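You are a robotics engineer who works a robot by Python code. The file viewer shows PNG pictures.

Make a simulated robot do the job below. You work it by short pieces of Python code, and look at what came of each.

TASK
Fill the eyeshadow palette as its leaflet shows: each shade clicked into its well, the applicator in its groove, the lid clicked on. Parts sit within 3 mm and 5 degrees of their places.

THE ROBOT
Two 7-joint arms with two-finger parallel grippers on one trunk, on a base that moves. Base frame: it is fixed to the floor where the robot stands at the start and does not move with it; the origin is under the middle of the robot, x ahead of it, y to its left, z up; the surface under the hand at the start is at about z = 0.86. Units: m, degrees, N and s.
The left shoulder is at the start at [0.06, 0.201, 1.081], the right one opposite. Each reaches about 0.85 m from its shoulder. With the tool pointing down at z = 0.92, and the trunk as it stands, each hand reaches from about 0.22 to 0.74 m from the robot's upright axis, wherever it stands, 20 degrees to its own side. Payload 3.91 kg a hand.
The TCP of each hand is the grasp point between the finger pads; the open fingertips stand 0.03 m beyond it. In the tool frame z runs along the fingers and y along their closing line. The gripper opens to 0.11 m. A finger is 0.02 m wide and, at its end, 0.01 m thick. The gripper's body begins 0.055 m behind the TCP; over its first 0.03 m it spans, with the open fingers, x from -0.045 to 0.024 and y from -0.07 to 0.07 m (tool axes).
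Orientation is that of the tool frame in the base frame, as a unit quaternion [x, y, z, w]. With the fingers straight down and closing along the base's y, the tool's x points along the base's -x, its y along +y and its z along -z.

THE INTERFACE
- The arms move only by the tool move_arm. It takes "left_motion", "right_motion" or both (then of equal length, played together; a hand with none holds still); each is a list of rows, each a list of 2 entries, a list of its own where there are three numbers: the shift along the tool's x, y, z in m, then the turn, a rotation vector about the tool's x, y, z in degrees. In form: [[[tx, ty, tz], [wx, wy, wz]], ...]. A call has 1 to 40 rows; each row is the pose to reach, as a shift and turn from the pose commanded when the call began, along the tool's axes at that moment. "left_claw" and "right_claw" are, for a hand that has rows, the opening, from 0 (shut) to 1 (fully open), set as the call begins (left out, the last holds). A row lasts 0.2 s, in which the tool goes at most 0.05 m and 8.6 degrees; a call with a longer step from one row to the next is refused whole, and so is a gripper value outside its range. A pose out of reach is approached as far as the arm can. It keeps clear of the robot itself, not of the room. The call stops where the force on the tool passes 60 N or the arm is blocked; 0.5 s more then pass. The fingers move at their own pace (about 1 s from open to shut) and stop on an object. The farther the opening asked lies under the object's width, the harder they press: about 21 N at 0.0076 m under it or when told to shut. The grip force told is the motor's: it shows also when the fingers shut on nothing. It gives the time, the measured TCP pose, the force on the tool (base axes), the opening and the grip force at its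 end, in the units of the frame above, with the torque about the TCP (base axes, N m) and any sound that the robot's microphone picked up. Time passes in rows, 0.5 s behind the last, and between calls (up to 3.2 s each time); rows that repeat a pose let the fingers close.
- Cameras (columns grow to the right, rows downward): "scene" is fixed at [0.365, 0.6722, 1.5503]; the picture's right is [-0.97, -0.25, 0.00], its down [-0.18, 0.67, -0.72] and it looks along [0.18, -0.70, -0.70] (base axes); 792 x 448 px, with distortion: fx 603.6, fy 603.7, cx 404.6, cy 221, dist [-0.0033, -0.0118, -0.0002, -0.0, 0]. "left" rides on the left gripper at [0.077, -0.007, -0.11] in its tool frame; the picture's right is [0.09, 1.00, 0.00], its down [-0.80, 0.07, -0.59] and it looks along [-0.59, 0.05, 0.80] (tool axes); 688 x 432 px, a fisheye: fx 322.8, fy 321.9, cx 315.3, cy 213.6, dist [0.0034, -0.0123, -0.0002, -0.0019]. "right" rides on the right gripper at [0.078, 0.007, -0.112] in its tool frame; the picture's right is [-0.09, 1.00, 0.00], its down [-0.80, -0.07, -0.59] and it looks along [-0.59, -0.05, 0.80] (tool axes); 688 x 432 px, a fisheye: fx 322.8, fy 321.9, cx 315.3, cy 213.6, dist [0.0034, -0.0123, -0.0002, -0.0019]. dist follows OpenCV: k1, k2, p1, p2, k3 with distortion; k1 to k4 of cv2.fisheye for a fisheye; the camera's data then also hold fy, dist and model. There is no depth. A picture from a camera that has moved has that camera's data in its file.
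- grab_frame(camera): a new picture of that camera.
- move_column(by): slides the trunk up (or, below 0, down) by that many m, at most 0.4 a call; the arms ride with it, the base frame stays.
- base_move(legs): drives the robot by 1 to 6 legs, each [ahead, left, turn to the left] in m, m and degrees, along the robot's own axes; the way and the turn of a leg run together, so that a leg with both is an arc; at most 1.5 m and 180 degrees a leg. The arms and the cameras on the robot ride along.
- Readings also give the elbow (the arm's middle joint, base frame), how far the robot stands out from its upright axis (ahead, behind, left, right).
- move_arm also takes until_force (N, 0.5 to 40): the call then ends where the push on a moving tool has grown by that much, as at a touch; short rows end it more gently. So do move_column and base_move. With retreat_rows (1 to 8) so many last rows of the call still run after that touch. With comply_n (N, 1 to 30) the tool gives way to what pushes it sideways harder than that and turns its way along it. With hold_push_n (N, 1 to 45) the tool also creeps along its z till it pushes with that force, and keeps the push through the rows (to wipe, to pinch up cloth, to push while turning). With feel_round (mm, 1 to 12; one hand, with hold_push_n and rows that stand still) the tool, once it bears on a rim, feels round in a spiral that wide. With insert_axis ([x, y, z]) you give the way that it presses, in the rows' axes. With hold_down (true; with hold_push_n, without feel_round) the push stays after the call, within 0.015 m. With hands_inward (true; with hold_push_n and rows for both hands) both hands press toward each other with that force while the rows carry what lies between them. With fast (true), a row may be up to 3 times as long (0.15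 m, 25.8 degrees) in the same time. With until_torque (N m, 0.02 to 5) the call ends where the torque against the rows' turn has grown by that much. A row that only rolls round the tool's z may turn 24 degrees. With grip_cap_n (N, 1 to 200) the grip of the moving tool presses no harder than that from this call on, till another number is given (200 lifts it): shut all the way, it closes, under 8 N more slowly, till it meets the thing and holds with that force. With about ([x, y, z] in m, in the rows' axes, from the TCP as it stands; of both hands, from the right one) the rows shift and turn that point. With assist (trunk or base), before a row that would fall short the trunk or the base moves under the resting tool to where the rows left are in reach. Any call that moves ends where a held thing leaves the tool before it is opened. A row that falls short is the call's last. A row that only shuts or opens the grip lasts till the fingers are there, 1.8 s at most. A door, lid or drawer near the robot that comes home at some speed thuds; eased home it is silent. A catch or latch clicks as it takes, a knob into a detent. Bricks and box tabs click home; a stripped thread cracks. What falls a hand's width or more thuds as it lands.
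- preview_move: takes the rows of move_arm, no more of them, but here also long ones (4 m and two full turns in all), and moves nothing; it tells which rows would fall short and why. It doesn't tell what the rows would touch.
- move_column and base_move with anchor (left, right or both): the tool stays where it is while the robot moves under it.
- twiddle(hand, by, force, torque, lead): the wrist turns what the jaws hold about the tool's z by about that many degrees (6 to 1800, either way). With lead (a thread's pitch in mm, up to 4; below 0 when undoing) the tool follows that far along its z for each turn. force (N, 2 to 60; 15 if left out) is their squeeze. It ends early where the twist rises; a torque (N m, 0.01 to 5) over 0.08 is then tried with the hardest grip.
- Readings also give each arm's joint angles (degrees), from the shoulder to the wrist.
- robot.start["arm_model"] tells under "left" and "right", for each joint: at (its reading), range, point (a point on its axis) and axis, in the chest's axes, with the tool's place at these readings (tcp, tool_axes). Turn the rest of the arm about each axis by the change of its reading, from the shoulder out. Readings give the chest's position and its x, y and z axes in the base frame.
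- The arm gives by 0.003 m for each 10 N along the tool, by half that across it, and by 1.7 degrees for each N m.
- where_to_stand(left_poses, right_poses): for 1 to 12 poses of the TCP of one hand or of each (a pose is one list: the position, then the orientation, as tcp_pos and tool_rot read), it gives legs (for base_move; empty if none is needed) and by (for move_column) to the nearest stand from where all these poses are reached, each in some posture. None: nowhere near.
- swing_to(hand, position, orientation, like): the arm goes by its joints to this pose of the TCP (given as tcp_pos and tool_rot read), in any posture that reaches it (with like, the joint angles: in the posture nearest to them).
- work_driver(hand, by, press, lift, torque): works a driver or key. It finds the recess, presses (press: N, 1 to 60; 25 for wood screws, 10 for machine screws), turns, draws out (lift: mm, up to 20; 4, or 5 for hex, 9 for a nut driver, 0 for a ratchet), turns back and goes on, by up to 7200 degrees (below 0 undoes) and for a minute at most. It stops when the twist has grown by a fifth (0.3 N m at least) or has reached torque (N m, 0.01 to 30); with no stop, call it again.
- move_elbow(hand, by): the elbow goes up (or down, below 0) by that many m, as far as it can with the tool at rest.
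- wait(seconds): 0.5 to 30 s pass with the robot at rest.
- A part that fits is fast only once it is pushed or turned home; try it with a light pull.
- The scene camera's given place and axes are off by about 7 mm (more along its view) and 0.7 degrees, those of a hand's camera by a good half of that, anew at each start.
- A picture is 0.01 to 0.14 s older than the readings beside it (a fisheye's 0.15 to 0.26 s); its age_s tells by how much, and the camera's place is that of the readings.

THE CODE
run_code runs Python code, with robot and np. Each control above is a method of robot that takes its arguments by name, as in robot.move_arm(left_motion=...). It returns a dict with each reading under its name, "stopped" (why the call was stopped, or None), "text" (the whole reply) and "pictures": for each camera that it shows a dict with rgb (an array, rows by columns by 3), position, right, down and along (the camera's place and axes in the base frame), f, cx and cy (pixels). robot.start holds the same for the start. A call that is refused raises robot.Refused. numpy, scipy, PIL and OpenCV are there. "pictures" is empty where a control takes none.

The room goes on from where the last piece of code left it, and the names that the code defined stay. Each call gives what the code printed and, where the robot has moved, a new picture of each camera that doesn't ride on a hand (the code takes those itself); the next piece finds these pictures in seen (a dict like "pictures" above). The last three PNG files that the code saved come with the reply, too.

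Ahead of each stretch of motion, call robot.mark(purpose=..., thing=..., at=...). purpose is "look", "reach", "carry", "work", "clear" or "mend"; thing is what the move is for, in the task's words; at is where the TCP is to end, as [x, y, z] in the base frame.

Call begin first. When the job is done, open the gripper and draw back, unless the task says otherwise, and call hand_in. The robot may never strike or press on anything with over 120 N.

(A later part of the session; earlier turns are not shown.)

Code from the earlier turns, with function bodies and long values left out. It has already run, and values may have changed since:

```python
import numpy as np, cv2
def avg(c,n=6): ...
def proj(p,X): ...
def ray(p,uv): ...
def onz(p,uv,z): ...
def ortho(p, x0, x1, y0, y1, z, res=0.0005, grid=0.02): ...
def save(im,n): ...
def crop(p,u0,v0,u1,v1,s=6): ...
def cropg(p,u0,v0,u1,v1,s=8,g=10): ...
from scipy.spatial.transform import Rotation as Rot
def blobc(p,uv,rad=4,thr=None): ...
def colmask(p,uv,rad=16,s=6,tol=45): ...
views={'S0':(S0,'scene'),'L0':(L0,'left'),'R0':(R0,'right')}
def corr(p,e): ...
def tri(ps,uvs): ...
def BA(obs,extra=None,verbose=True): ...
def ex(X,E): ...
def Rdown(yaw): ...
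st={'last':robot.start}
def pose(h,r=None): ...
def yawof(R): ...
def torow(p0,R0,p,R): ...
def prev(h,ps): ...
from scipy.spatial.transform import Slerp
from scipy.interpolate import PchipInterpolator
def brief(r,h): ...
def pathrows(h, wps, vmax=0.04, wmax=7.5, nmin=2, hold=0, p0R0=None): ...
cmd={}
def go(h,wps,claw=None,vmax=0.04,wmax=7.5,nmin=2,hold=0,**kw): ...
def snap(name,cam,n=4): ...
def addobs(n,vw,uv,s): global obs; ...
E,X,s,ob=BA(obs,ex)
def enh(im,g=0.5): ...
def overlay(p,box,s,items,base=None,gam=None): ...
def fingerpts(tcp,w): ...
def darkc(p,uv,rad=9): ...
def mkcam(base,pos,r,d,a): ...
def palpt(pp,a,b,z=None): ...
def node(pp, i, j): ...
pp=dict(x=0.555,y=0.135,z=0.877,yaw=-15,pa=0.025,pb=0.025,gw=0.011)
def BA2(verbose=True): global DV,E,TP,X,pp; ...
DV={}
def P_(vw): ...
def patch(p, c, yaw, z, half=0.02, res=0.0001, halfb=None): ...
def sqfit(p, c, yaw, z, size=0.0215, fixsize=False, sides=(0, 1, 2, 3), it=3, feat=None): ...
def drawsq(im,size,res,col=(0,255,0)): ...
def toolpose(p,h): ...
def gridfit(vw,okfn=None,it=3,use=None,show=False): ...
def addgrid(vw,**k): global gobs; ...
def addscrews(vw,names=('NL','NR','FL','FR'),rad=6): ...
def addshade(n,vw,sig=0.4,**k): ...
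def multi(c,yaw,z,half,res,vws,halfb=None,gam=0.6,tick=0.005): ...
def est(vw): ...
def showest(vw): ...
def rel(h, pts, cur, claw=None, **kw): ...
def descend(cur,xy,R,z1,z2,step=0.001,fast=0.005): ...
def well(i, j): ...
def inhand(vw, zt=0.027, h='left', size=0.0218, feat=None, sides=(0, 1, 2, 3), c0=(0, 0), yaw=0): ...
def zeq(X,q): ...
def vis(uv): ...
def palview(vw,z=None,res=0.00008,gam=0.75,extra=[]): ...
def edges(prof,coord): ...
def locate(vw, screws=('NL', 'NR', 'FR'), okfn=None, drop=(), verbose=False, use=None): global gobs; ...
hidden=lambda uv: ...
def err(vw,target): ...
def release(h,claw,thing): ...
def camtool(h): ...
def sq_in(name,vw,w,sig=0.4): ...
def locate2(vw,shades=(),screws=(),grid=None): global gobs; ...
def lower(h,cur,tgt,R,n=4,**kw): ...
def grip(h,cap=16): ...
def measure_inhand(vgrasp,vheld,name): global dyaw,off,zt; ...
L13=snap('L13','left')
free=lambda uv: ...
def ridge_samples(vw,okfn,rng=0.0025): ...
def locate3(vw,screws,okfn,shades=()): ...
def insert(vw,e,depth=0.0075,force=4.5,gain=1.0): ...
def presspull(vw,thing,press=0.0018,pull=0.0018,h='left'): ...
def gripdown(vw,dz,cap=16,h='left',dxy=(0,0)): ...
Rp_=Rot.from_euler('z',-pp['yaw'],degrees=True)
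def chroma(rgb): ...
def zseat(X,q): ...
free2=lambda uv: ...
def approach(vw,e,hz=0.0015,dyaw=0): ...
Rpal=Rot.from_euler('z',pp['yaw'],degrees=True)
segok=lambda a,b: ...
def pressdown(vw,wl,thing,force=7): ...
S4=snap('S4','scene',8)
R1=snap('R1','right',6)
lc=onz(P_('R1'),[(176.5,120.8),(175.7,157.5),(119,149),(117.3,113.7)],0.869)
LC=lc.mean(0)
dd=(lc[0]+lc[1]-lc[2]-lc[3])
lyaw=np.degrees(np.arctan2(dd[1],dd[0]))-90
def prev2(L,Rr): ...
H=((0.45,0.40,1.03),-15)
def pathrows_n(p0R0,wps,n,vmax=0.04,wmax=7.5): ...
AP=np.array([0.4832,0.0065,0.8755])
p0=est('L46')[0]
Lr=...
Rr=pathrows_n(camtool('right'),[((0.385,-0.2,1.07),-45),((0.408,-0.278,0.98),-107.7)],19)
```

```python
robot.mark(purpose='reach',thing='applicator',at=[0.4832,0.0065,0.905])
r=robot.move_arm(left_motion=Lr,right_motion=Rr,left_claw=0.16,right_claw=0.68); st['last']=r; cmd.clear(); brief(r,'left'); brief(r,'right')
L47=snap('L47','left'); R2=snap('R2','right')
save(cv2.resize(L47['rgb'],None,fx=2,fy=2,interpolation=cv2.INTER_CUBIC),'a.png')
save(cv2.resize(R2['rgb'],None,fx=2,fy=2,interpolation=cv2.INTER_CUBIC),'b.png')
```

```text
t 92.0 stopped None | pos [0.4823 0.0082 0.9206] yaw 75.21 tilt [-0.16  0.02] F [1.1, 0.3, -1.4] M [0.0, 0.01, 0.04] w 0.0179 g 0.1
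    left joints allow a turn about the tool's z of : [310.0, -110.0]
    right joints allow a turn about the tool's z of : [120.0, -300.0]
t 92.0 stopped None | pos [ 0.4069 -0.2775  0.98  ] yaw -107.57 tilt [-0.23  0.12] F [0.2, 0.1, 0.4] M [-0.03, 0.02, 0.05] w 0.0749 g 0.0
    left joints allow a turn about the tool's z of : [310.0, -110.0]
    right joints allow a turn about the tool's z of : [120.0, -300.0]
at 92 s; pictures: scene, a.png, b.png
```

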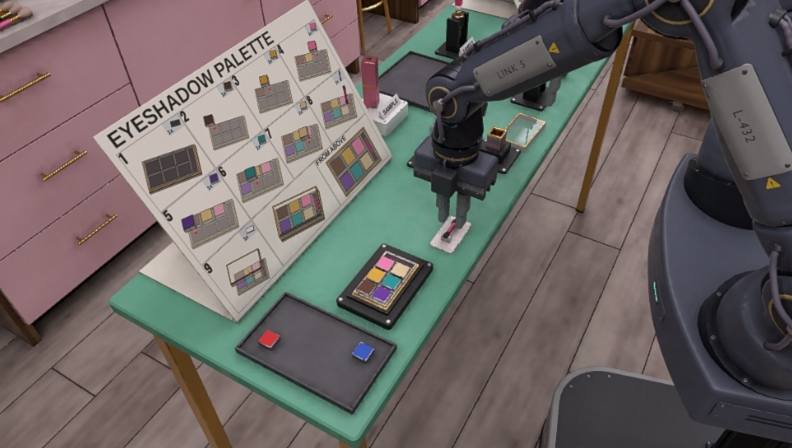

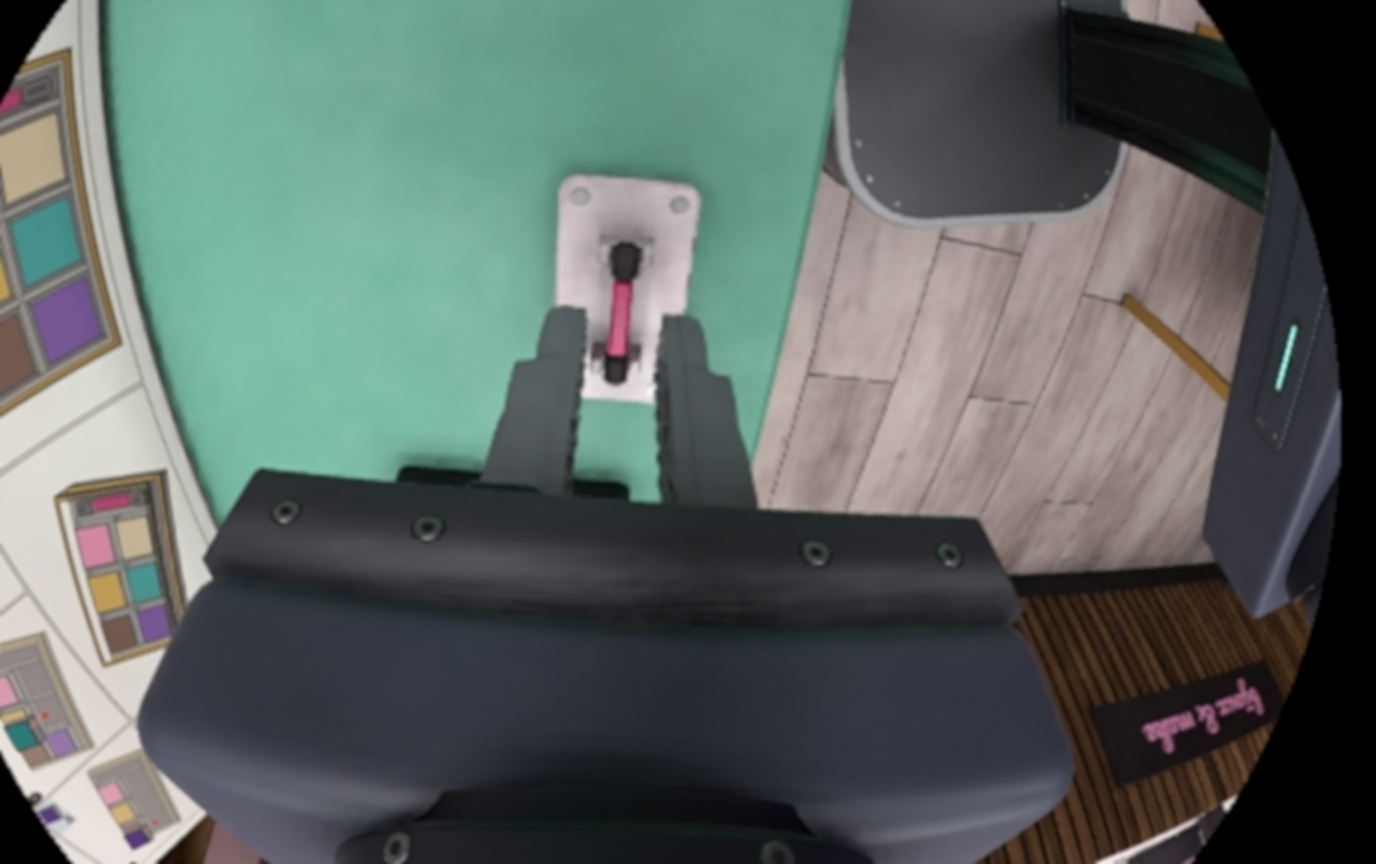

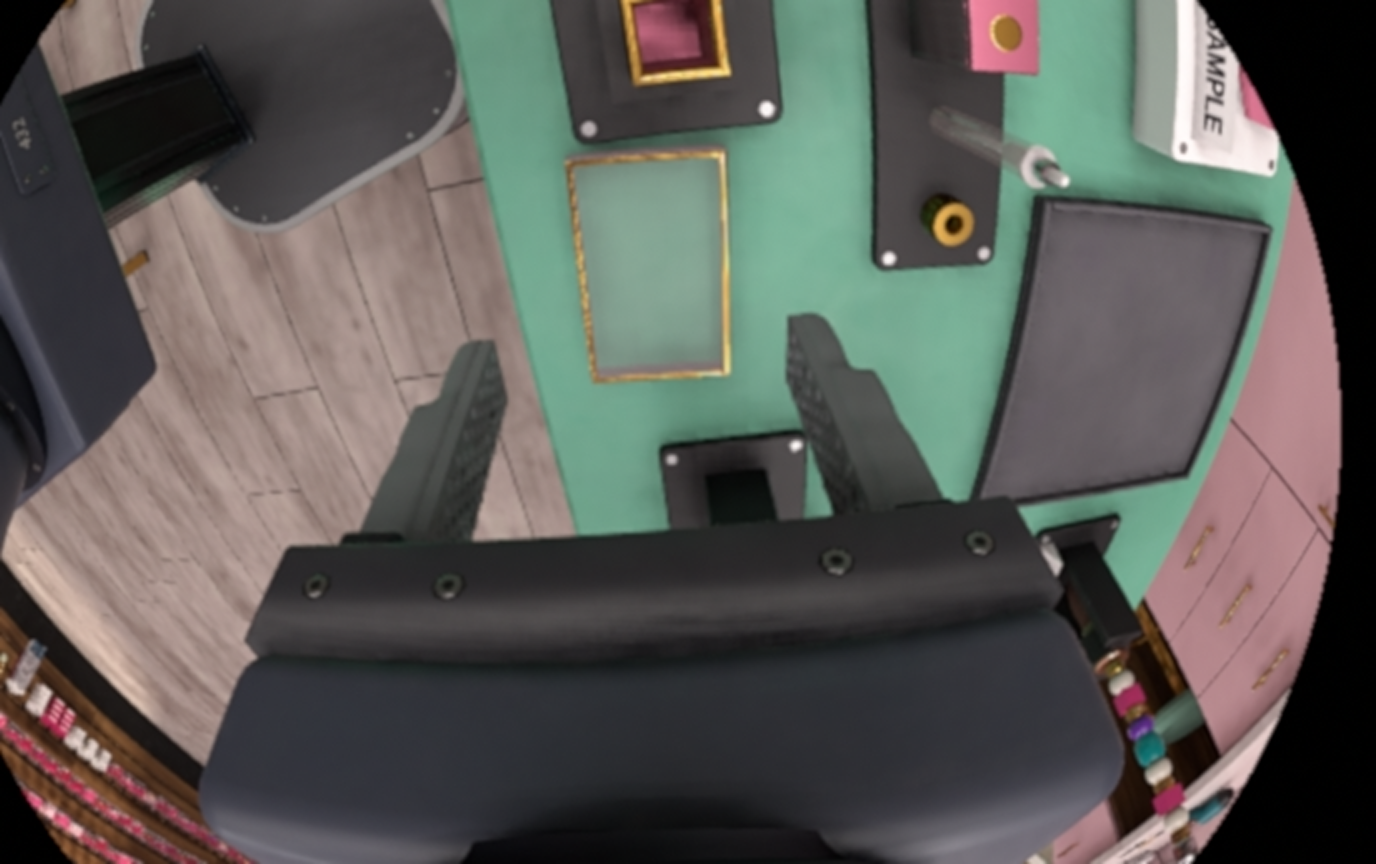

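```python
S5=snap('S5','scene',8)
t,R=toolpose(L47,'left'); print(t,pose('left')[0])
d=(pose('left')[0]-t)/2; Rc=np.array([L47['right'],L47['down'],L47['along']]); DV['L47']=np.r_[Rc@d,0,0,0]; showest('L47')
save(np.vstack([multi(AP,-14.8,AP[2],0.022,0.0001,vs,halfb=0.04,gam=None) for vs in(['L47','L46'],['L42','L6'],['R1','S2'])]),'b.png')
for v in('L47','L46','L42','L6','R1','S2'):
    d=P_(v)['position']-AP; print(v,(Rp_.apply(d)[:2]/d[2]).round(3))
```

```text
[0.48342407 0.008398   0.92094641] [0.4823 0.0082 0.9206]
L47 est [0.4829 0.0083 0.9208] yaw 75.27 tilt [-0.2  -0.01]
L47 [ 0.023 -0.488]
L46 [-0.381  0.732]
L42 [-0.367  0.69 ]
L6 [-0.196  0.992]
R1 [-0.479 -0.289]
S2 [-0.413  0.915]
at 92 s; pictures: b.png
```

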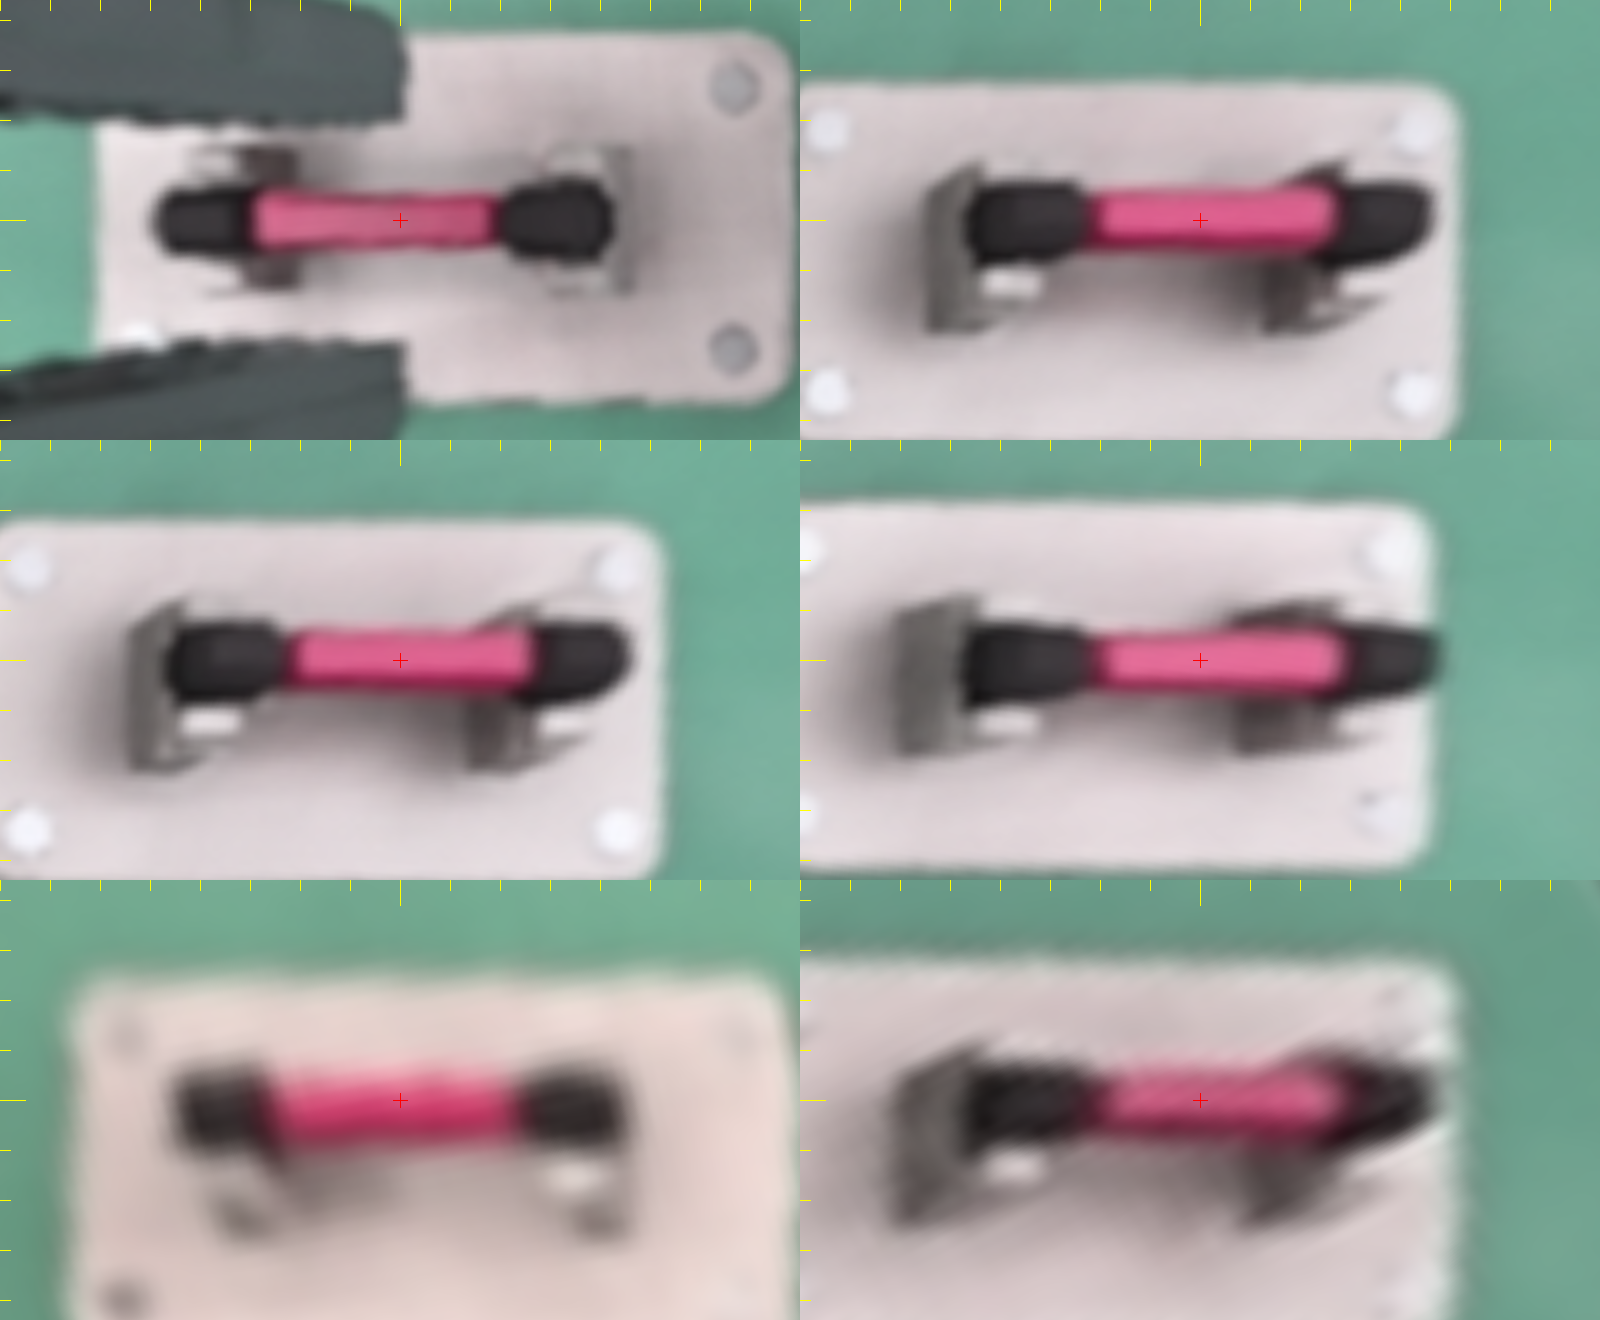

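```python
AP=AP+Rpal.apply([0,0.0011,0.001]); print(AP)
save(np.hstack([cropg(L13,0,30,100,90,7),cropg(L47,20,228,120,288,7)]),'c.png')
cur=est('L47'); tg=np.r_[AP[:2],0.9055]; Rt=Rdown(75.3)
pts=[(cur[0]+(tg-cur[0])*np.array([min(1,1.6*f),min(1,1.6*f),f]),Rt) for f in(0.35,0.7,0.92,1,1)]
r=rel('left',pts,cur)
L48=snap('L48','left')
t,R=toolpose(L48,'left'); print(t,pose('left')[0])
d=(pose('left')[0]-t)/2; Rc=np.array([L48['right'],L48['down'],L48['along']]); DV['L48']=np.r_[Rc@d,0,0,0]; showest('L48')
save(np.vstack([multi(AP,-14.8,AP[2],0.022,0.0001,vs,halfb=0.04,gam=None) for vs in(['L47','L48'],)]),'b.png')
S6=snap('S6','scene',6); save(cropg(S6,420,195,490,260,12),'a.png')
```

```text
[0.48348104 0.00756349 0.8765    ]
t 93.1 stopped None | pos [0.4843 0.0054 0.906 ] yaw 75.21 tilt [-0.16  0.02] F [0.5, -0.7, 0.6] M [0.01, 0.0, 0.01] w 0.0179 g 0.1
    left joints allow a turn about the tool's z of : [310.0, -110.0]
[0.48300238 0.00660356 0.90760117] [0.4843 0.0054 0.906 ]
L48 est [0.4837 0.006  0.9068] yaw 75.2 tilt [-0.15 -0.05]
at 93 s; pictures: scene, c.png, b.png, a.png
```

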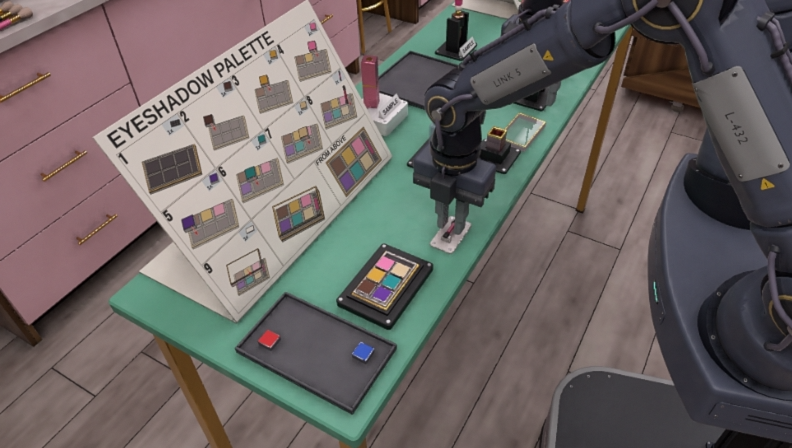

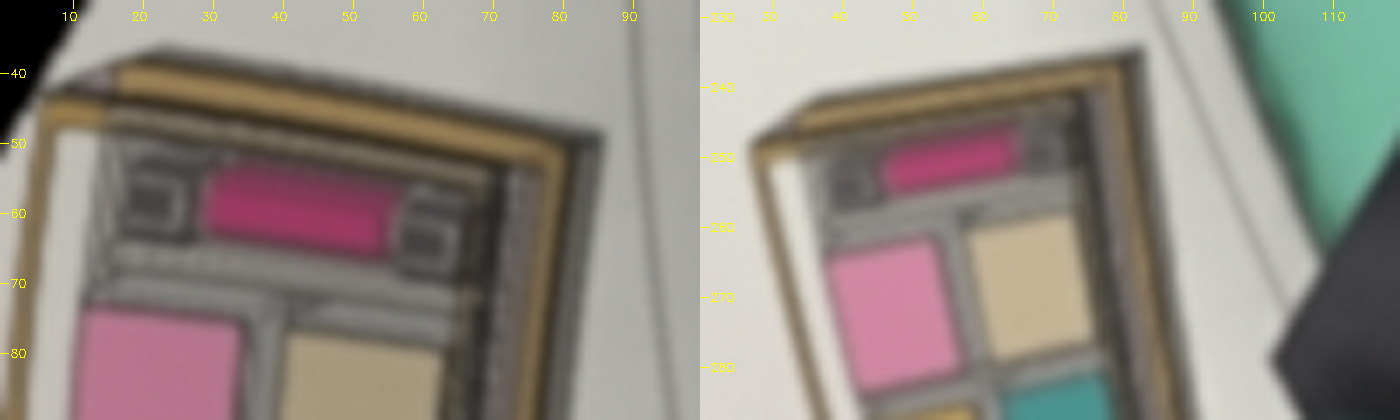

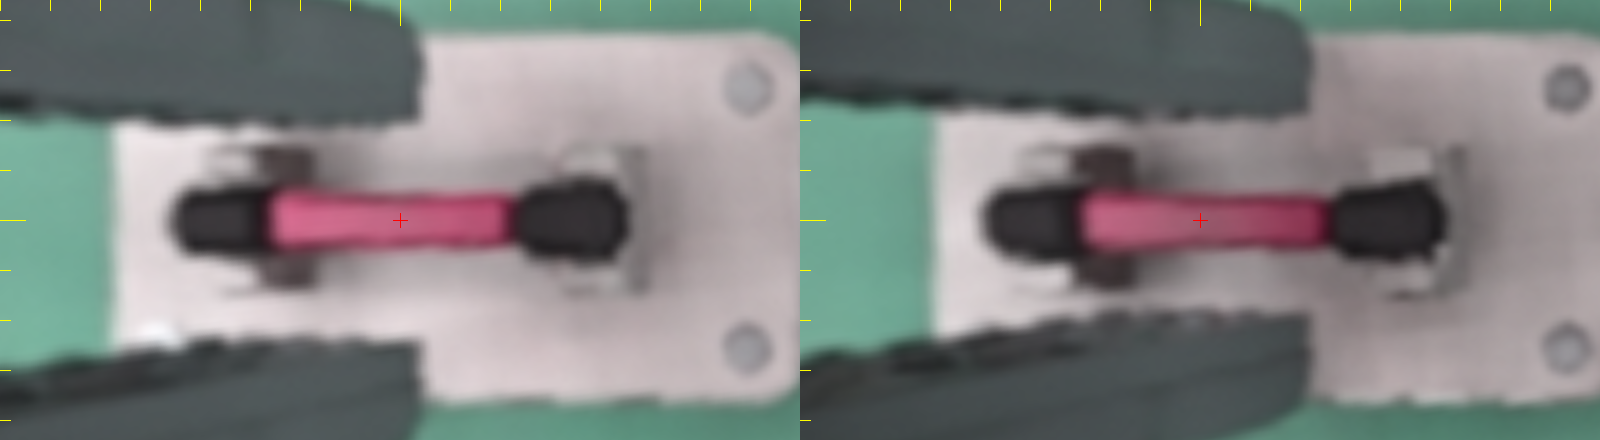

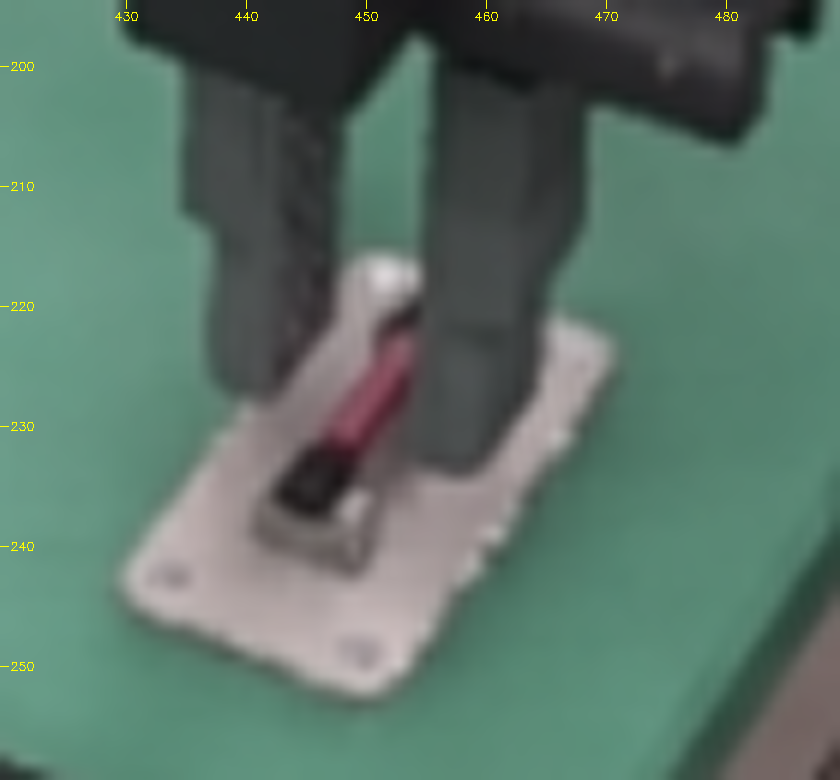

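```python
r=gripdown('L48',0.0016,cap=14,dxy=(-0.0003,0.0001))
L49=snap('L49','left')
t,R=toolpose(L49,'left'); print(t,pose('left')[0])
d=(pose('left')[0]-t)/2; Rc=np.array([L49['right'],L49['down'],L49['along']]); DV['L49']=np.r_[Rc@d,0,0,0]; showest('L49')
save(np.vstack([multi(AP,-14.8,AP[2],0.022,0.0001,vs,halfb=0.04,gam=None) for vs in(['L48','L49'],)]),'b.png')
save(enh(cropg(L49,260,100,360,230,7),0.7),'a.png')
```

```text
t 94.4 stopped None | pos [0.4831 0.0063 0.904 ] yaw 75.21 tilt [ 0.12 -0.34] F [0.0, -0.6, 1.0] M [0.0, -0.02, -0.01] w 0.0045 g 19.0
    left_mean force : [0.05, -0.12, 0.23]
    right_mean force : [0.03, 0.05, -0.31]
    left joints allow a turn about the tool's z of : [310.0, -110.0]
[0.48350565 0.00716109 0.90601083] [0.4831 0.0063 0.904 ]
L49 est [0.4833 0.0067 0.905 ] yaw 75.2 tilt [ 0.06 -0.23]
at 94 s; pictures: scene, b.png, a.png
```

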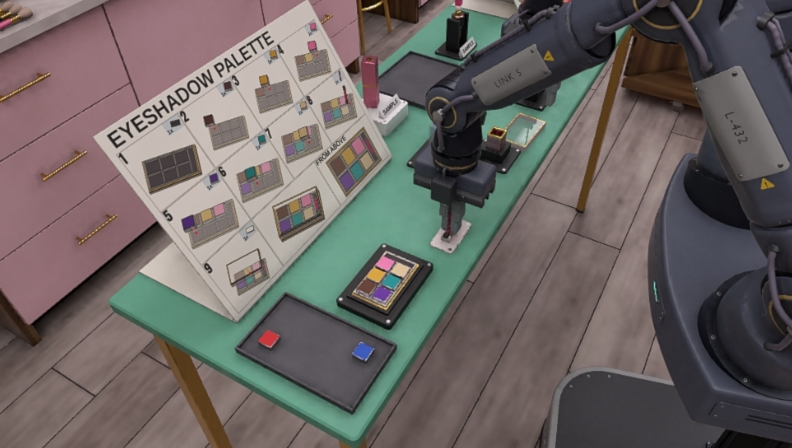

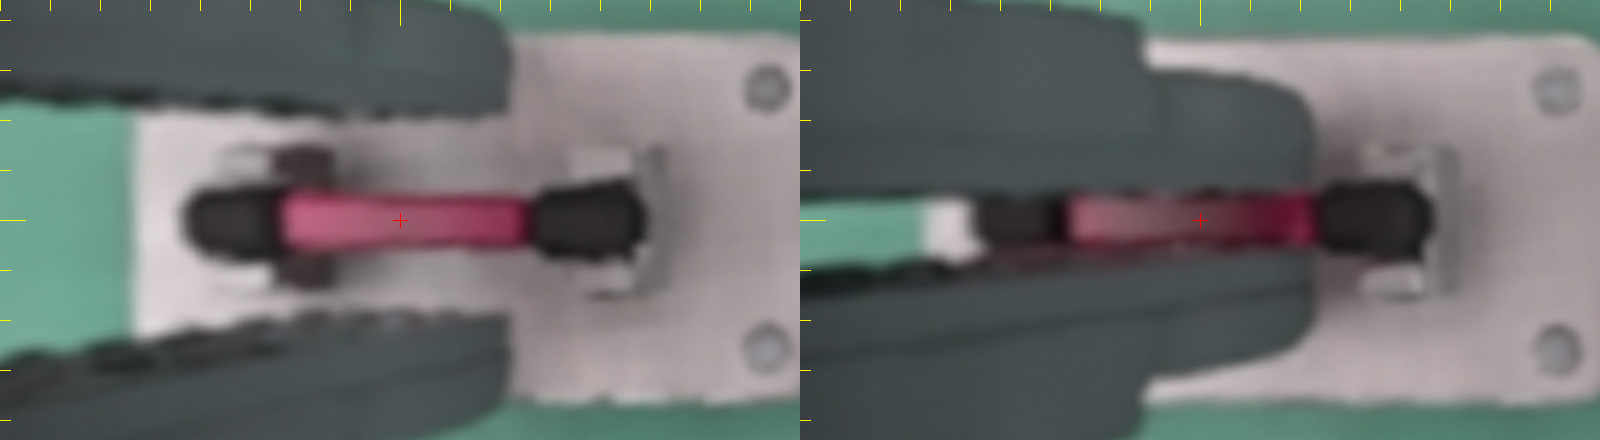

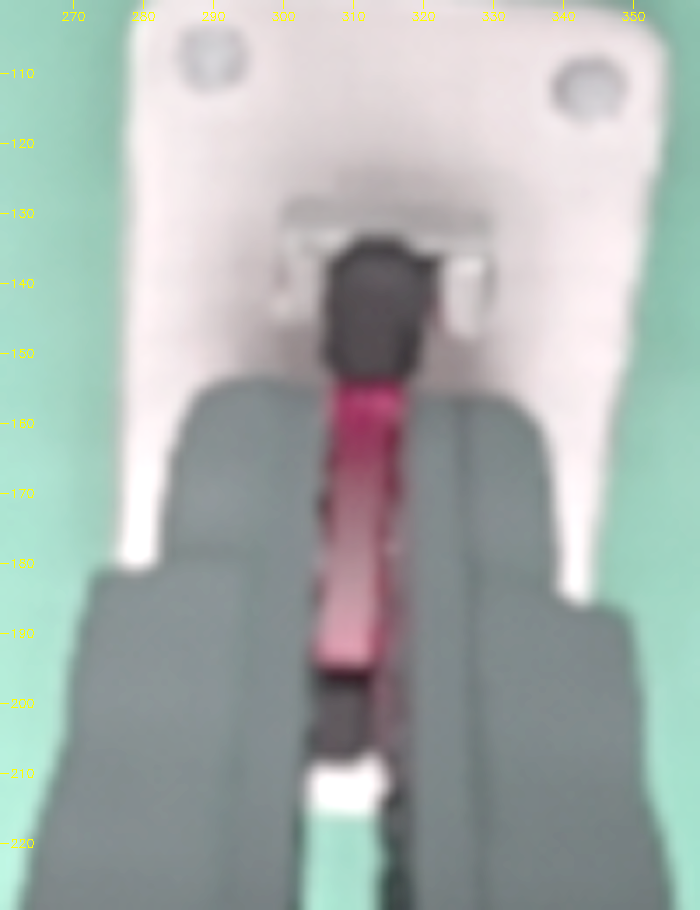

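```python
G=palpt(pp,0,-0.0436); off=np.array([-0.0006,0,0.0285]); Rp=Rdown(pp['yaw'])
tg=G-Rp.apply(off); tg[2]=0.9225; print(tg)
robot.mark(purpose='carry',thing='applicator',at=[round(tg[0],4),round(tg[1],4),0.9158])
cmd['left']=est('L49'); p0=cmd['left'][0]
r=go('left',[(p0+[0,0,0.015],75.2),((0.507,0.045,0.942),35),(tg+[-0.002,-0.003,0.012],-11),(tg,Rp)],vmax=0.02,hold=1)
L50=snap('L50','left')
save(cv2.resize(L50['rgb'],None,fx=2,fy=2,interpolation=cv2.INTER_CUBIC),'b.png')
```

```text
[0.54237433 0.09670329 0.9225    ]
t 98.2 stopped None | pos [0.5427 0.0964 0.9209] yaw -14.82 tilt [-0.1   0.13] F [-1.0, -0.5, -0.5] M [-0.04, 0.03, -0.02] w 0.0047 g 13.0
    left joints allow a turn about the tool's z of : [210.0, -210.0]
at 98 s; pictures: scene, b.png
```

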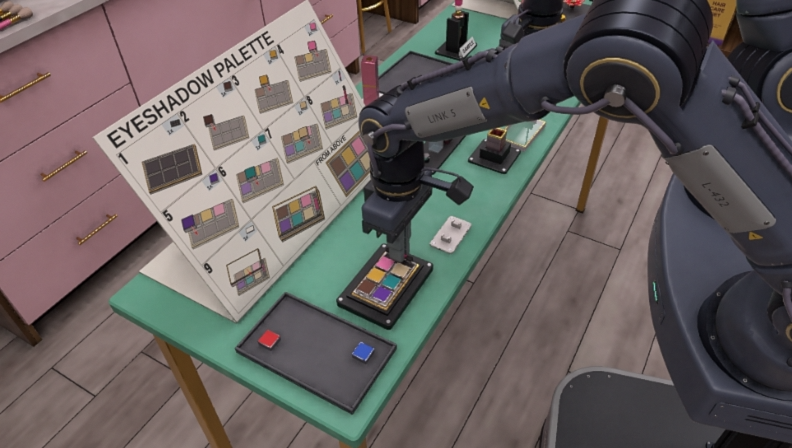

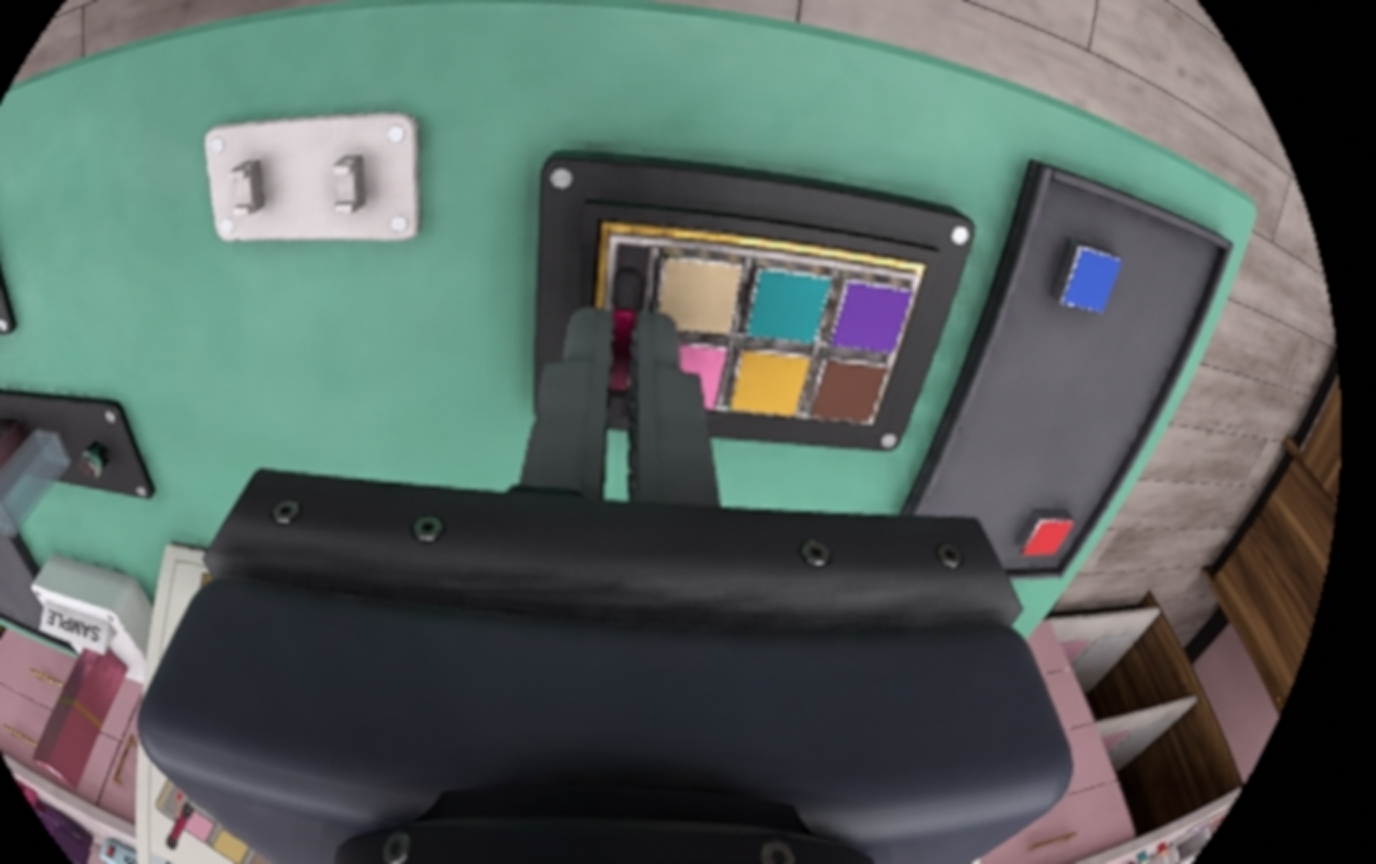

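```python
segok=lambda a,b: (a[0]==b[0]==-1) or (a[1]==b[1]==4 and a[0]==-1)
free3=lambda uv: uv[1]<148
locate3('L50',('NL','NR','FL'),free3,shades=('blue',))
e=err('L50',G)
def groove(vw,z=None):
    z=pp['z'] if z is None else z; res=0.00007
    im=np.ascontiguousarray(enh(patch(P_(vw),G,pp['yaw'],z,0.036,res,0.02),0.5)); h,w=im.shape[:2]
    cv2.rectangle(im,(int(w/2-.0045/res),int(h/2-.024/res)),(int(w/2+.0045/res),int(h/2+.024/res)),(0,255,0),1); return im
zax=est('L50')[0][2]-0.0285
save(np.hstack([groove('L50'),groove('L50',zax)]),'a.png')
save(np.hstack([enh(cropg(views[v][0],280,110,345,230,8),0.5) for v in('L49','L50')]),'b.png')
```

```text
NL [-1.5  0.4]; NR [-0.2 -0.7]; FL [-1.6 -0.7]; 
n 14 dv [ 0.18  0.63 -1.08] [-0.03  0.12 -0.23] rms 0.54
L50 est [0.542  0.0957 0.9235] yaw -14.55 tilt [-0.15  0.08]
err mm [-0.46 -0.96 13.84] yaw 0.25
at 98 s; pictures: a.png, b.png
```

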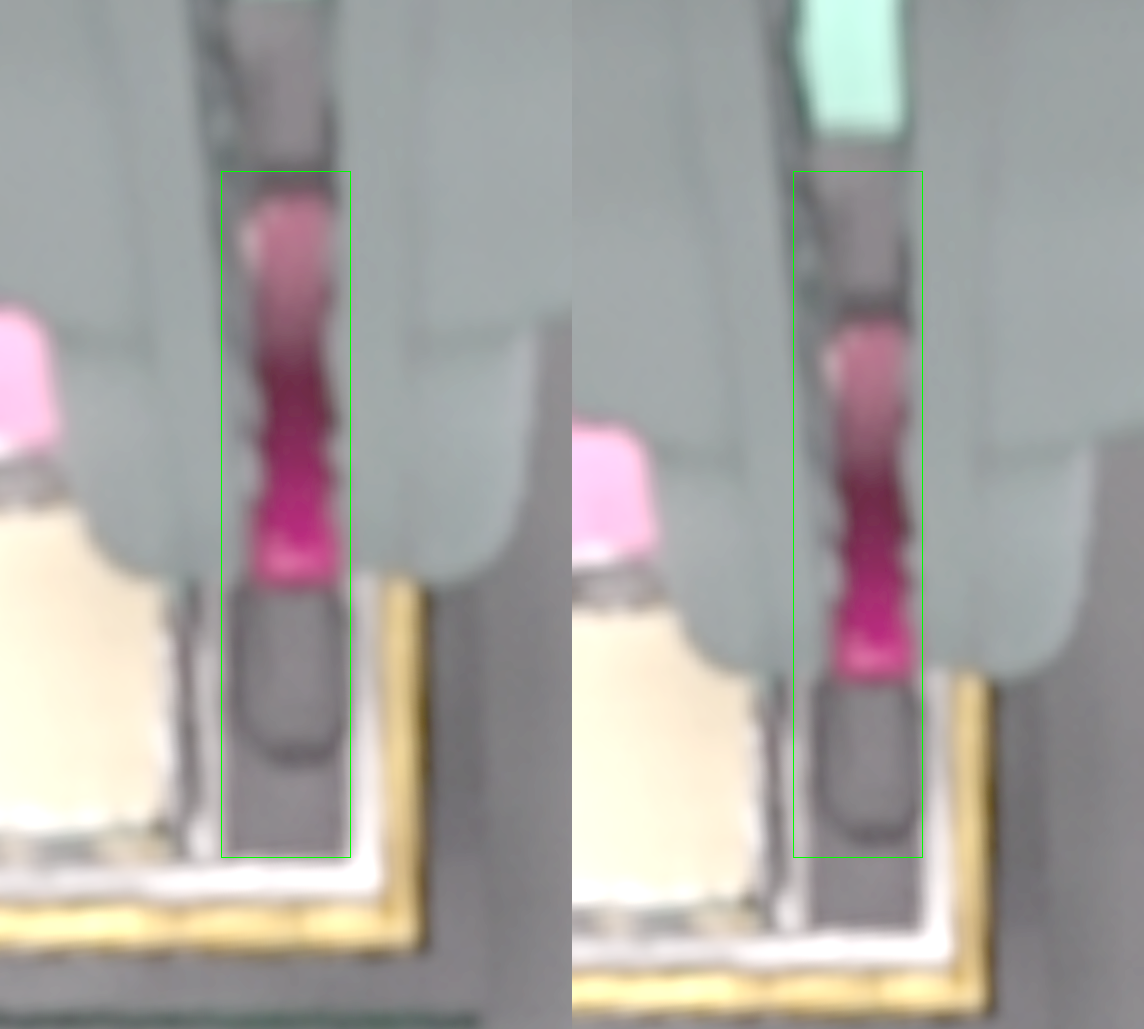

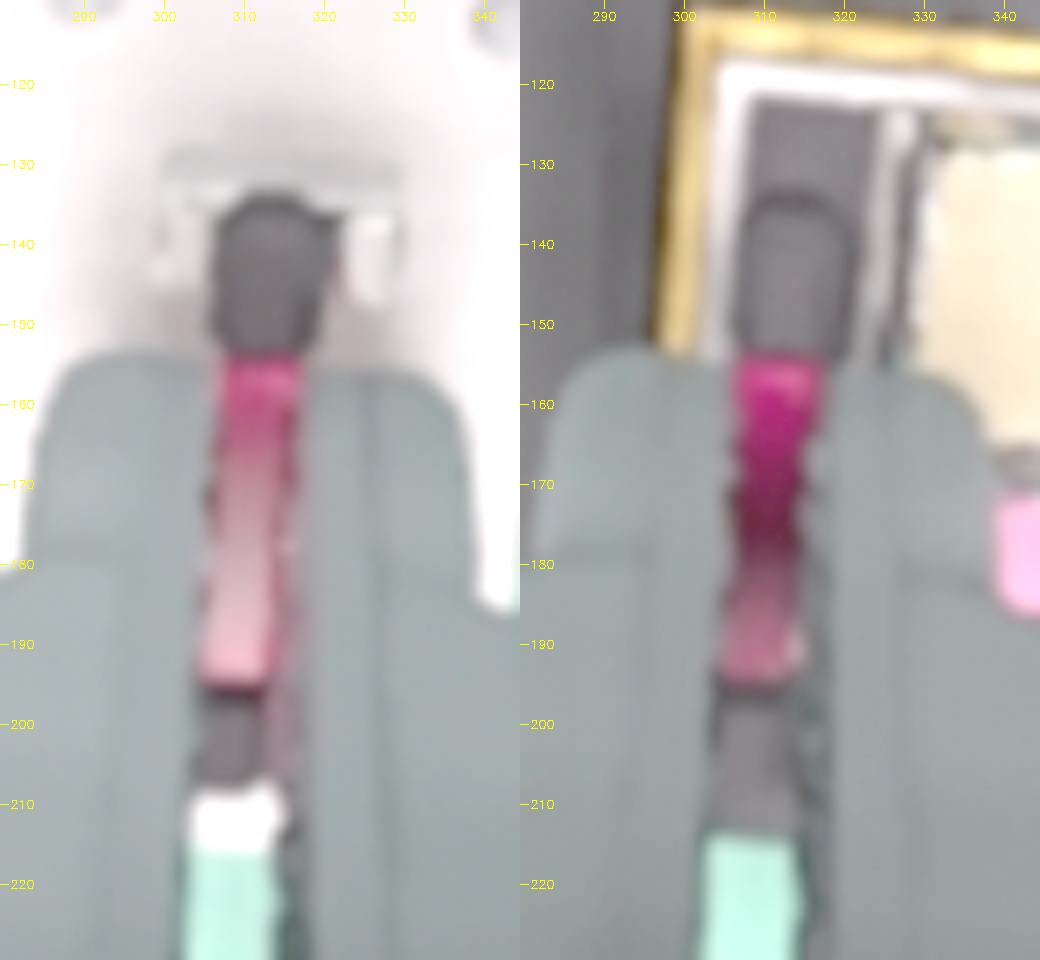

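```python
cur=est('L50'); c=Rpal.apply([0.0001,0.0007,0]); Rt=Rot.from_euler('z',-0.15,degrees=True)*cur[1]
pts=[(cur[0]+c-[0,0,d],Rt) for d in(0.002,0.004,0.0052,0.0062,0.007,0.0078,0.0086,0.0094,0.0102,0.011)]
r=rel('left',pts,cur,until_force=2.0)
L51=snap('L51','left')
locate3('L51',('NL','NR','FL'),free3,shades=('blue',))
e=err('L51',G)
zax=est('L51')[0][2]-0.0285
save(np.hstack([groove('L51'),groove('L51',zax)]),'a.png')
```

```text
t 99.8 stopped stopped in row 6 (left hand): the force on the tool changed by as much as was asked; the commanded pose now lies on the row's line, as far along as the tool got | pos [0.5432 0.0965 0.915 ] yaw -14.70 tilt [-0.1   0.13] F [0.0, 1.1, 0.7] M [0.02, 0.01, -0.01] w 0.0048 g 13.2
    left joints allow a turn about the tool's z of : [200.0, -210.0]
    stopped in row 6 (left hand) : the force on the tool changed by as much as was asked; the commanded pose now lies on the row's line, as far along as the tool got
NL [1.1 1.8]; NR [-0.6  1.4]; FL [0.6 1.7]; 
n 13 dv [ 0.15 -1.2   1.01] [ 0.01 -0.02 -0.03] rms 0.35
L51 est [0.5434 0.0971 0.9157] yaw -14.61 tilt [-0.06  0.1 ]
err mm [0.98 0.41 5.98] yaw 0.19
at 100 s; pictures: scene, a.png
```

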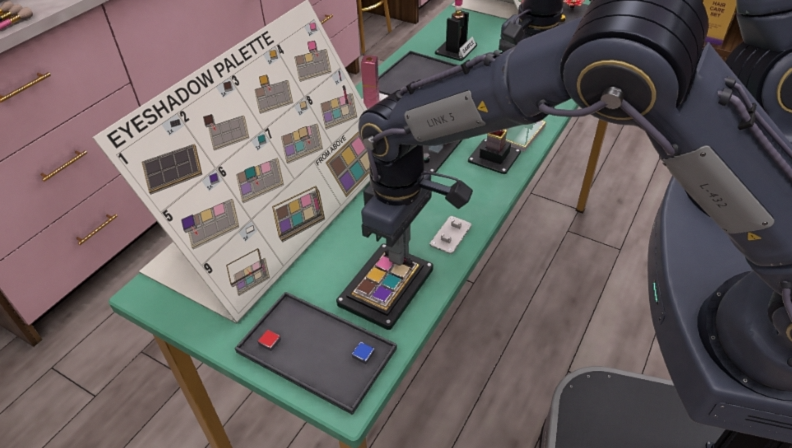

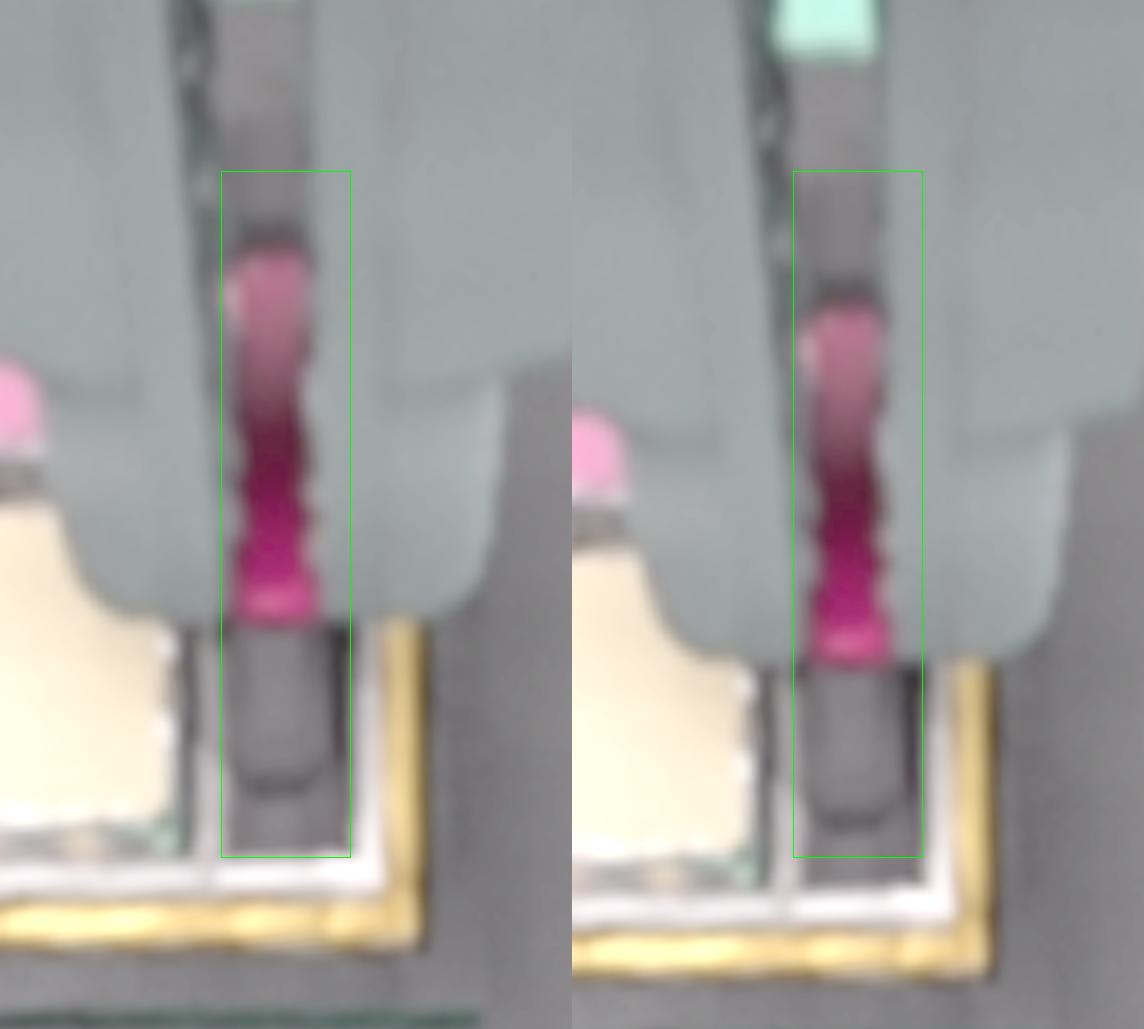

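```python
cur=est('L51'); c=Rpal.apply([-0.0006,-0.0007,0.0001])
r=rel('left',[(cur[0]+c,cur[1])]*2,cur)
L52=snap('L52','left')
locate3('L52',('NL','NR','FL'),free3,shades=('blue',))
e=err('L52',G)
zax=est('L52')[0][2]-0.0285
save(np.hstack([groove('L52'),groove('L52',zax)]),'a.png')
```

```text
t 100.3 stopped None | pos [0.542  0.0958 0.9168] yaw -14.70 tilt [-0.21  0.14] F [0.1, 0.0, 0.5] M [-0.01, 0.01, 0.01] w 0.0047 g 13.1
    left joints allow a turn about the tool's z of : [210.0, -210.0]
NL [1.2 0.4]; NR [-1.   0.3]; FL [0.7 0.8]; 
n 13 dv [ 0.32 -0.65  1.52] [ 0.   -0.04  0.02] rms 0.38
L52 est [0.5426 0.0964 0.9158] yaw -14.65 tilt [-0.12  0.13]
err mm [ 0.19 -0.24  6.12] yaw 0.15
at 100 s; pictures: scene, a.png
```

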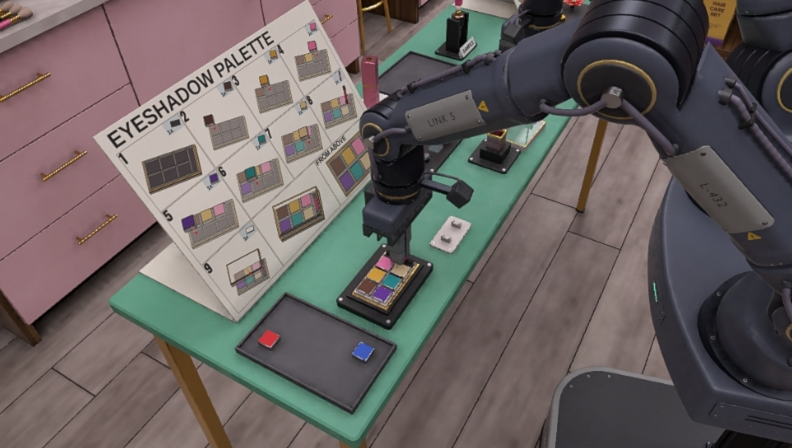

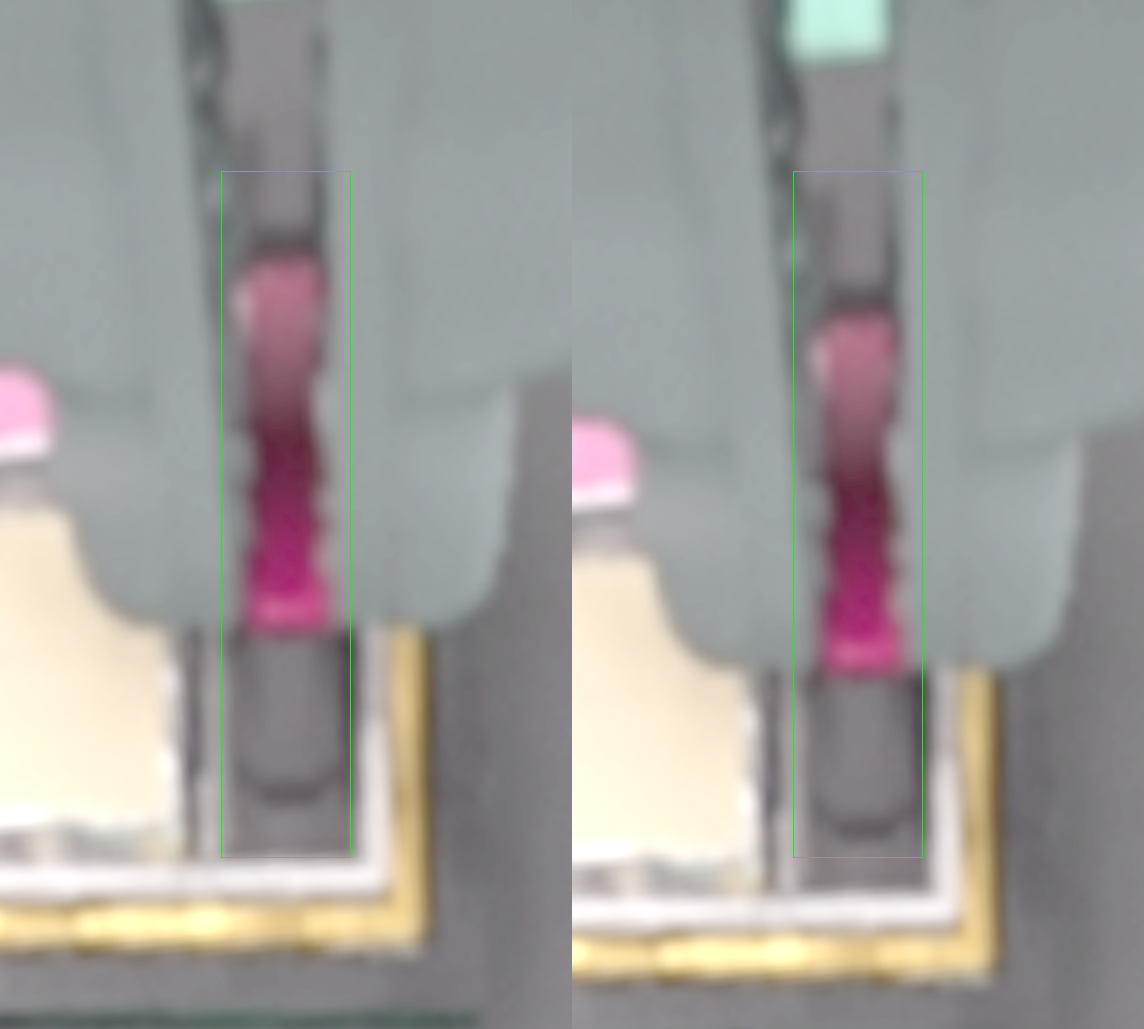

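```python
release('left',0.09,'applicator')
L53=snap('L53','left')
locate3('L53',('NL','NR','FL'),free3,shades=('blue',))
save(np.hstack([groove('L53'),groove('L53',pp['z']+0.003)]),'a.png')
S7=snap('S7','scene',8); save(cropg(S7,365,235,435,300,12),'b.png')
```

```text
t 102.0 stopped None | pos [0.5417 0.0957 0.9172] yaw -14.70 tilt [0.16 0.33] F [0.8, -0.3, 0.7] M [0.03, 0.01, 0.0] w 0.0093 g 0.0
    left_mean force : [-0.02, -0.12, 0.13]
    right_mean force : [0.04, 0.07, -0.09]
    left joints allow a turn about the tool's z of : [210.0, -210.0]
NL [ 1.4 -1.3]; NR [0.6 0. ]; FL [ 2.1 -1. ]; 
n 12 dv [-0.29  0.01  0.68] [-0.02 -0.18  0.33] rms 0.52
L53 est [0.5422 0.0953 0.9159] yaw -15.07 tilt [0.21 0.35]
at 102 s; pictures: scene, a.png, b.png
```

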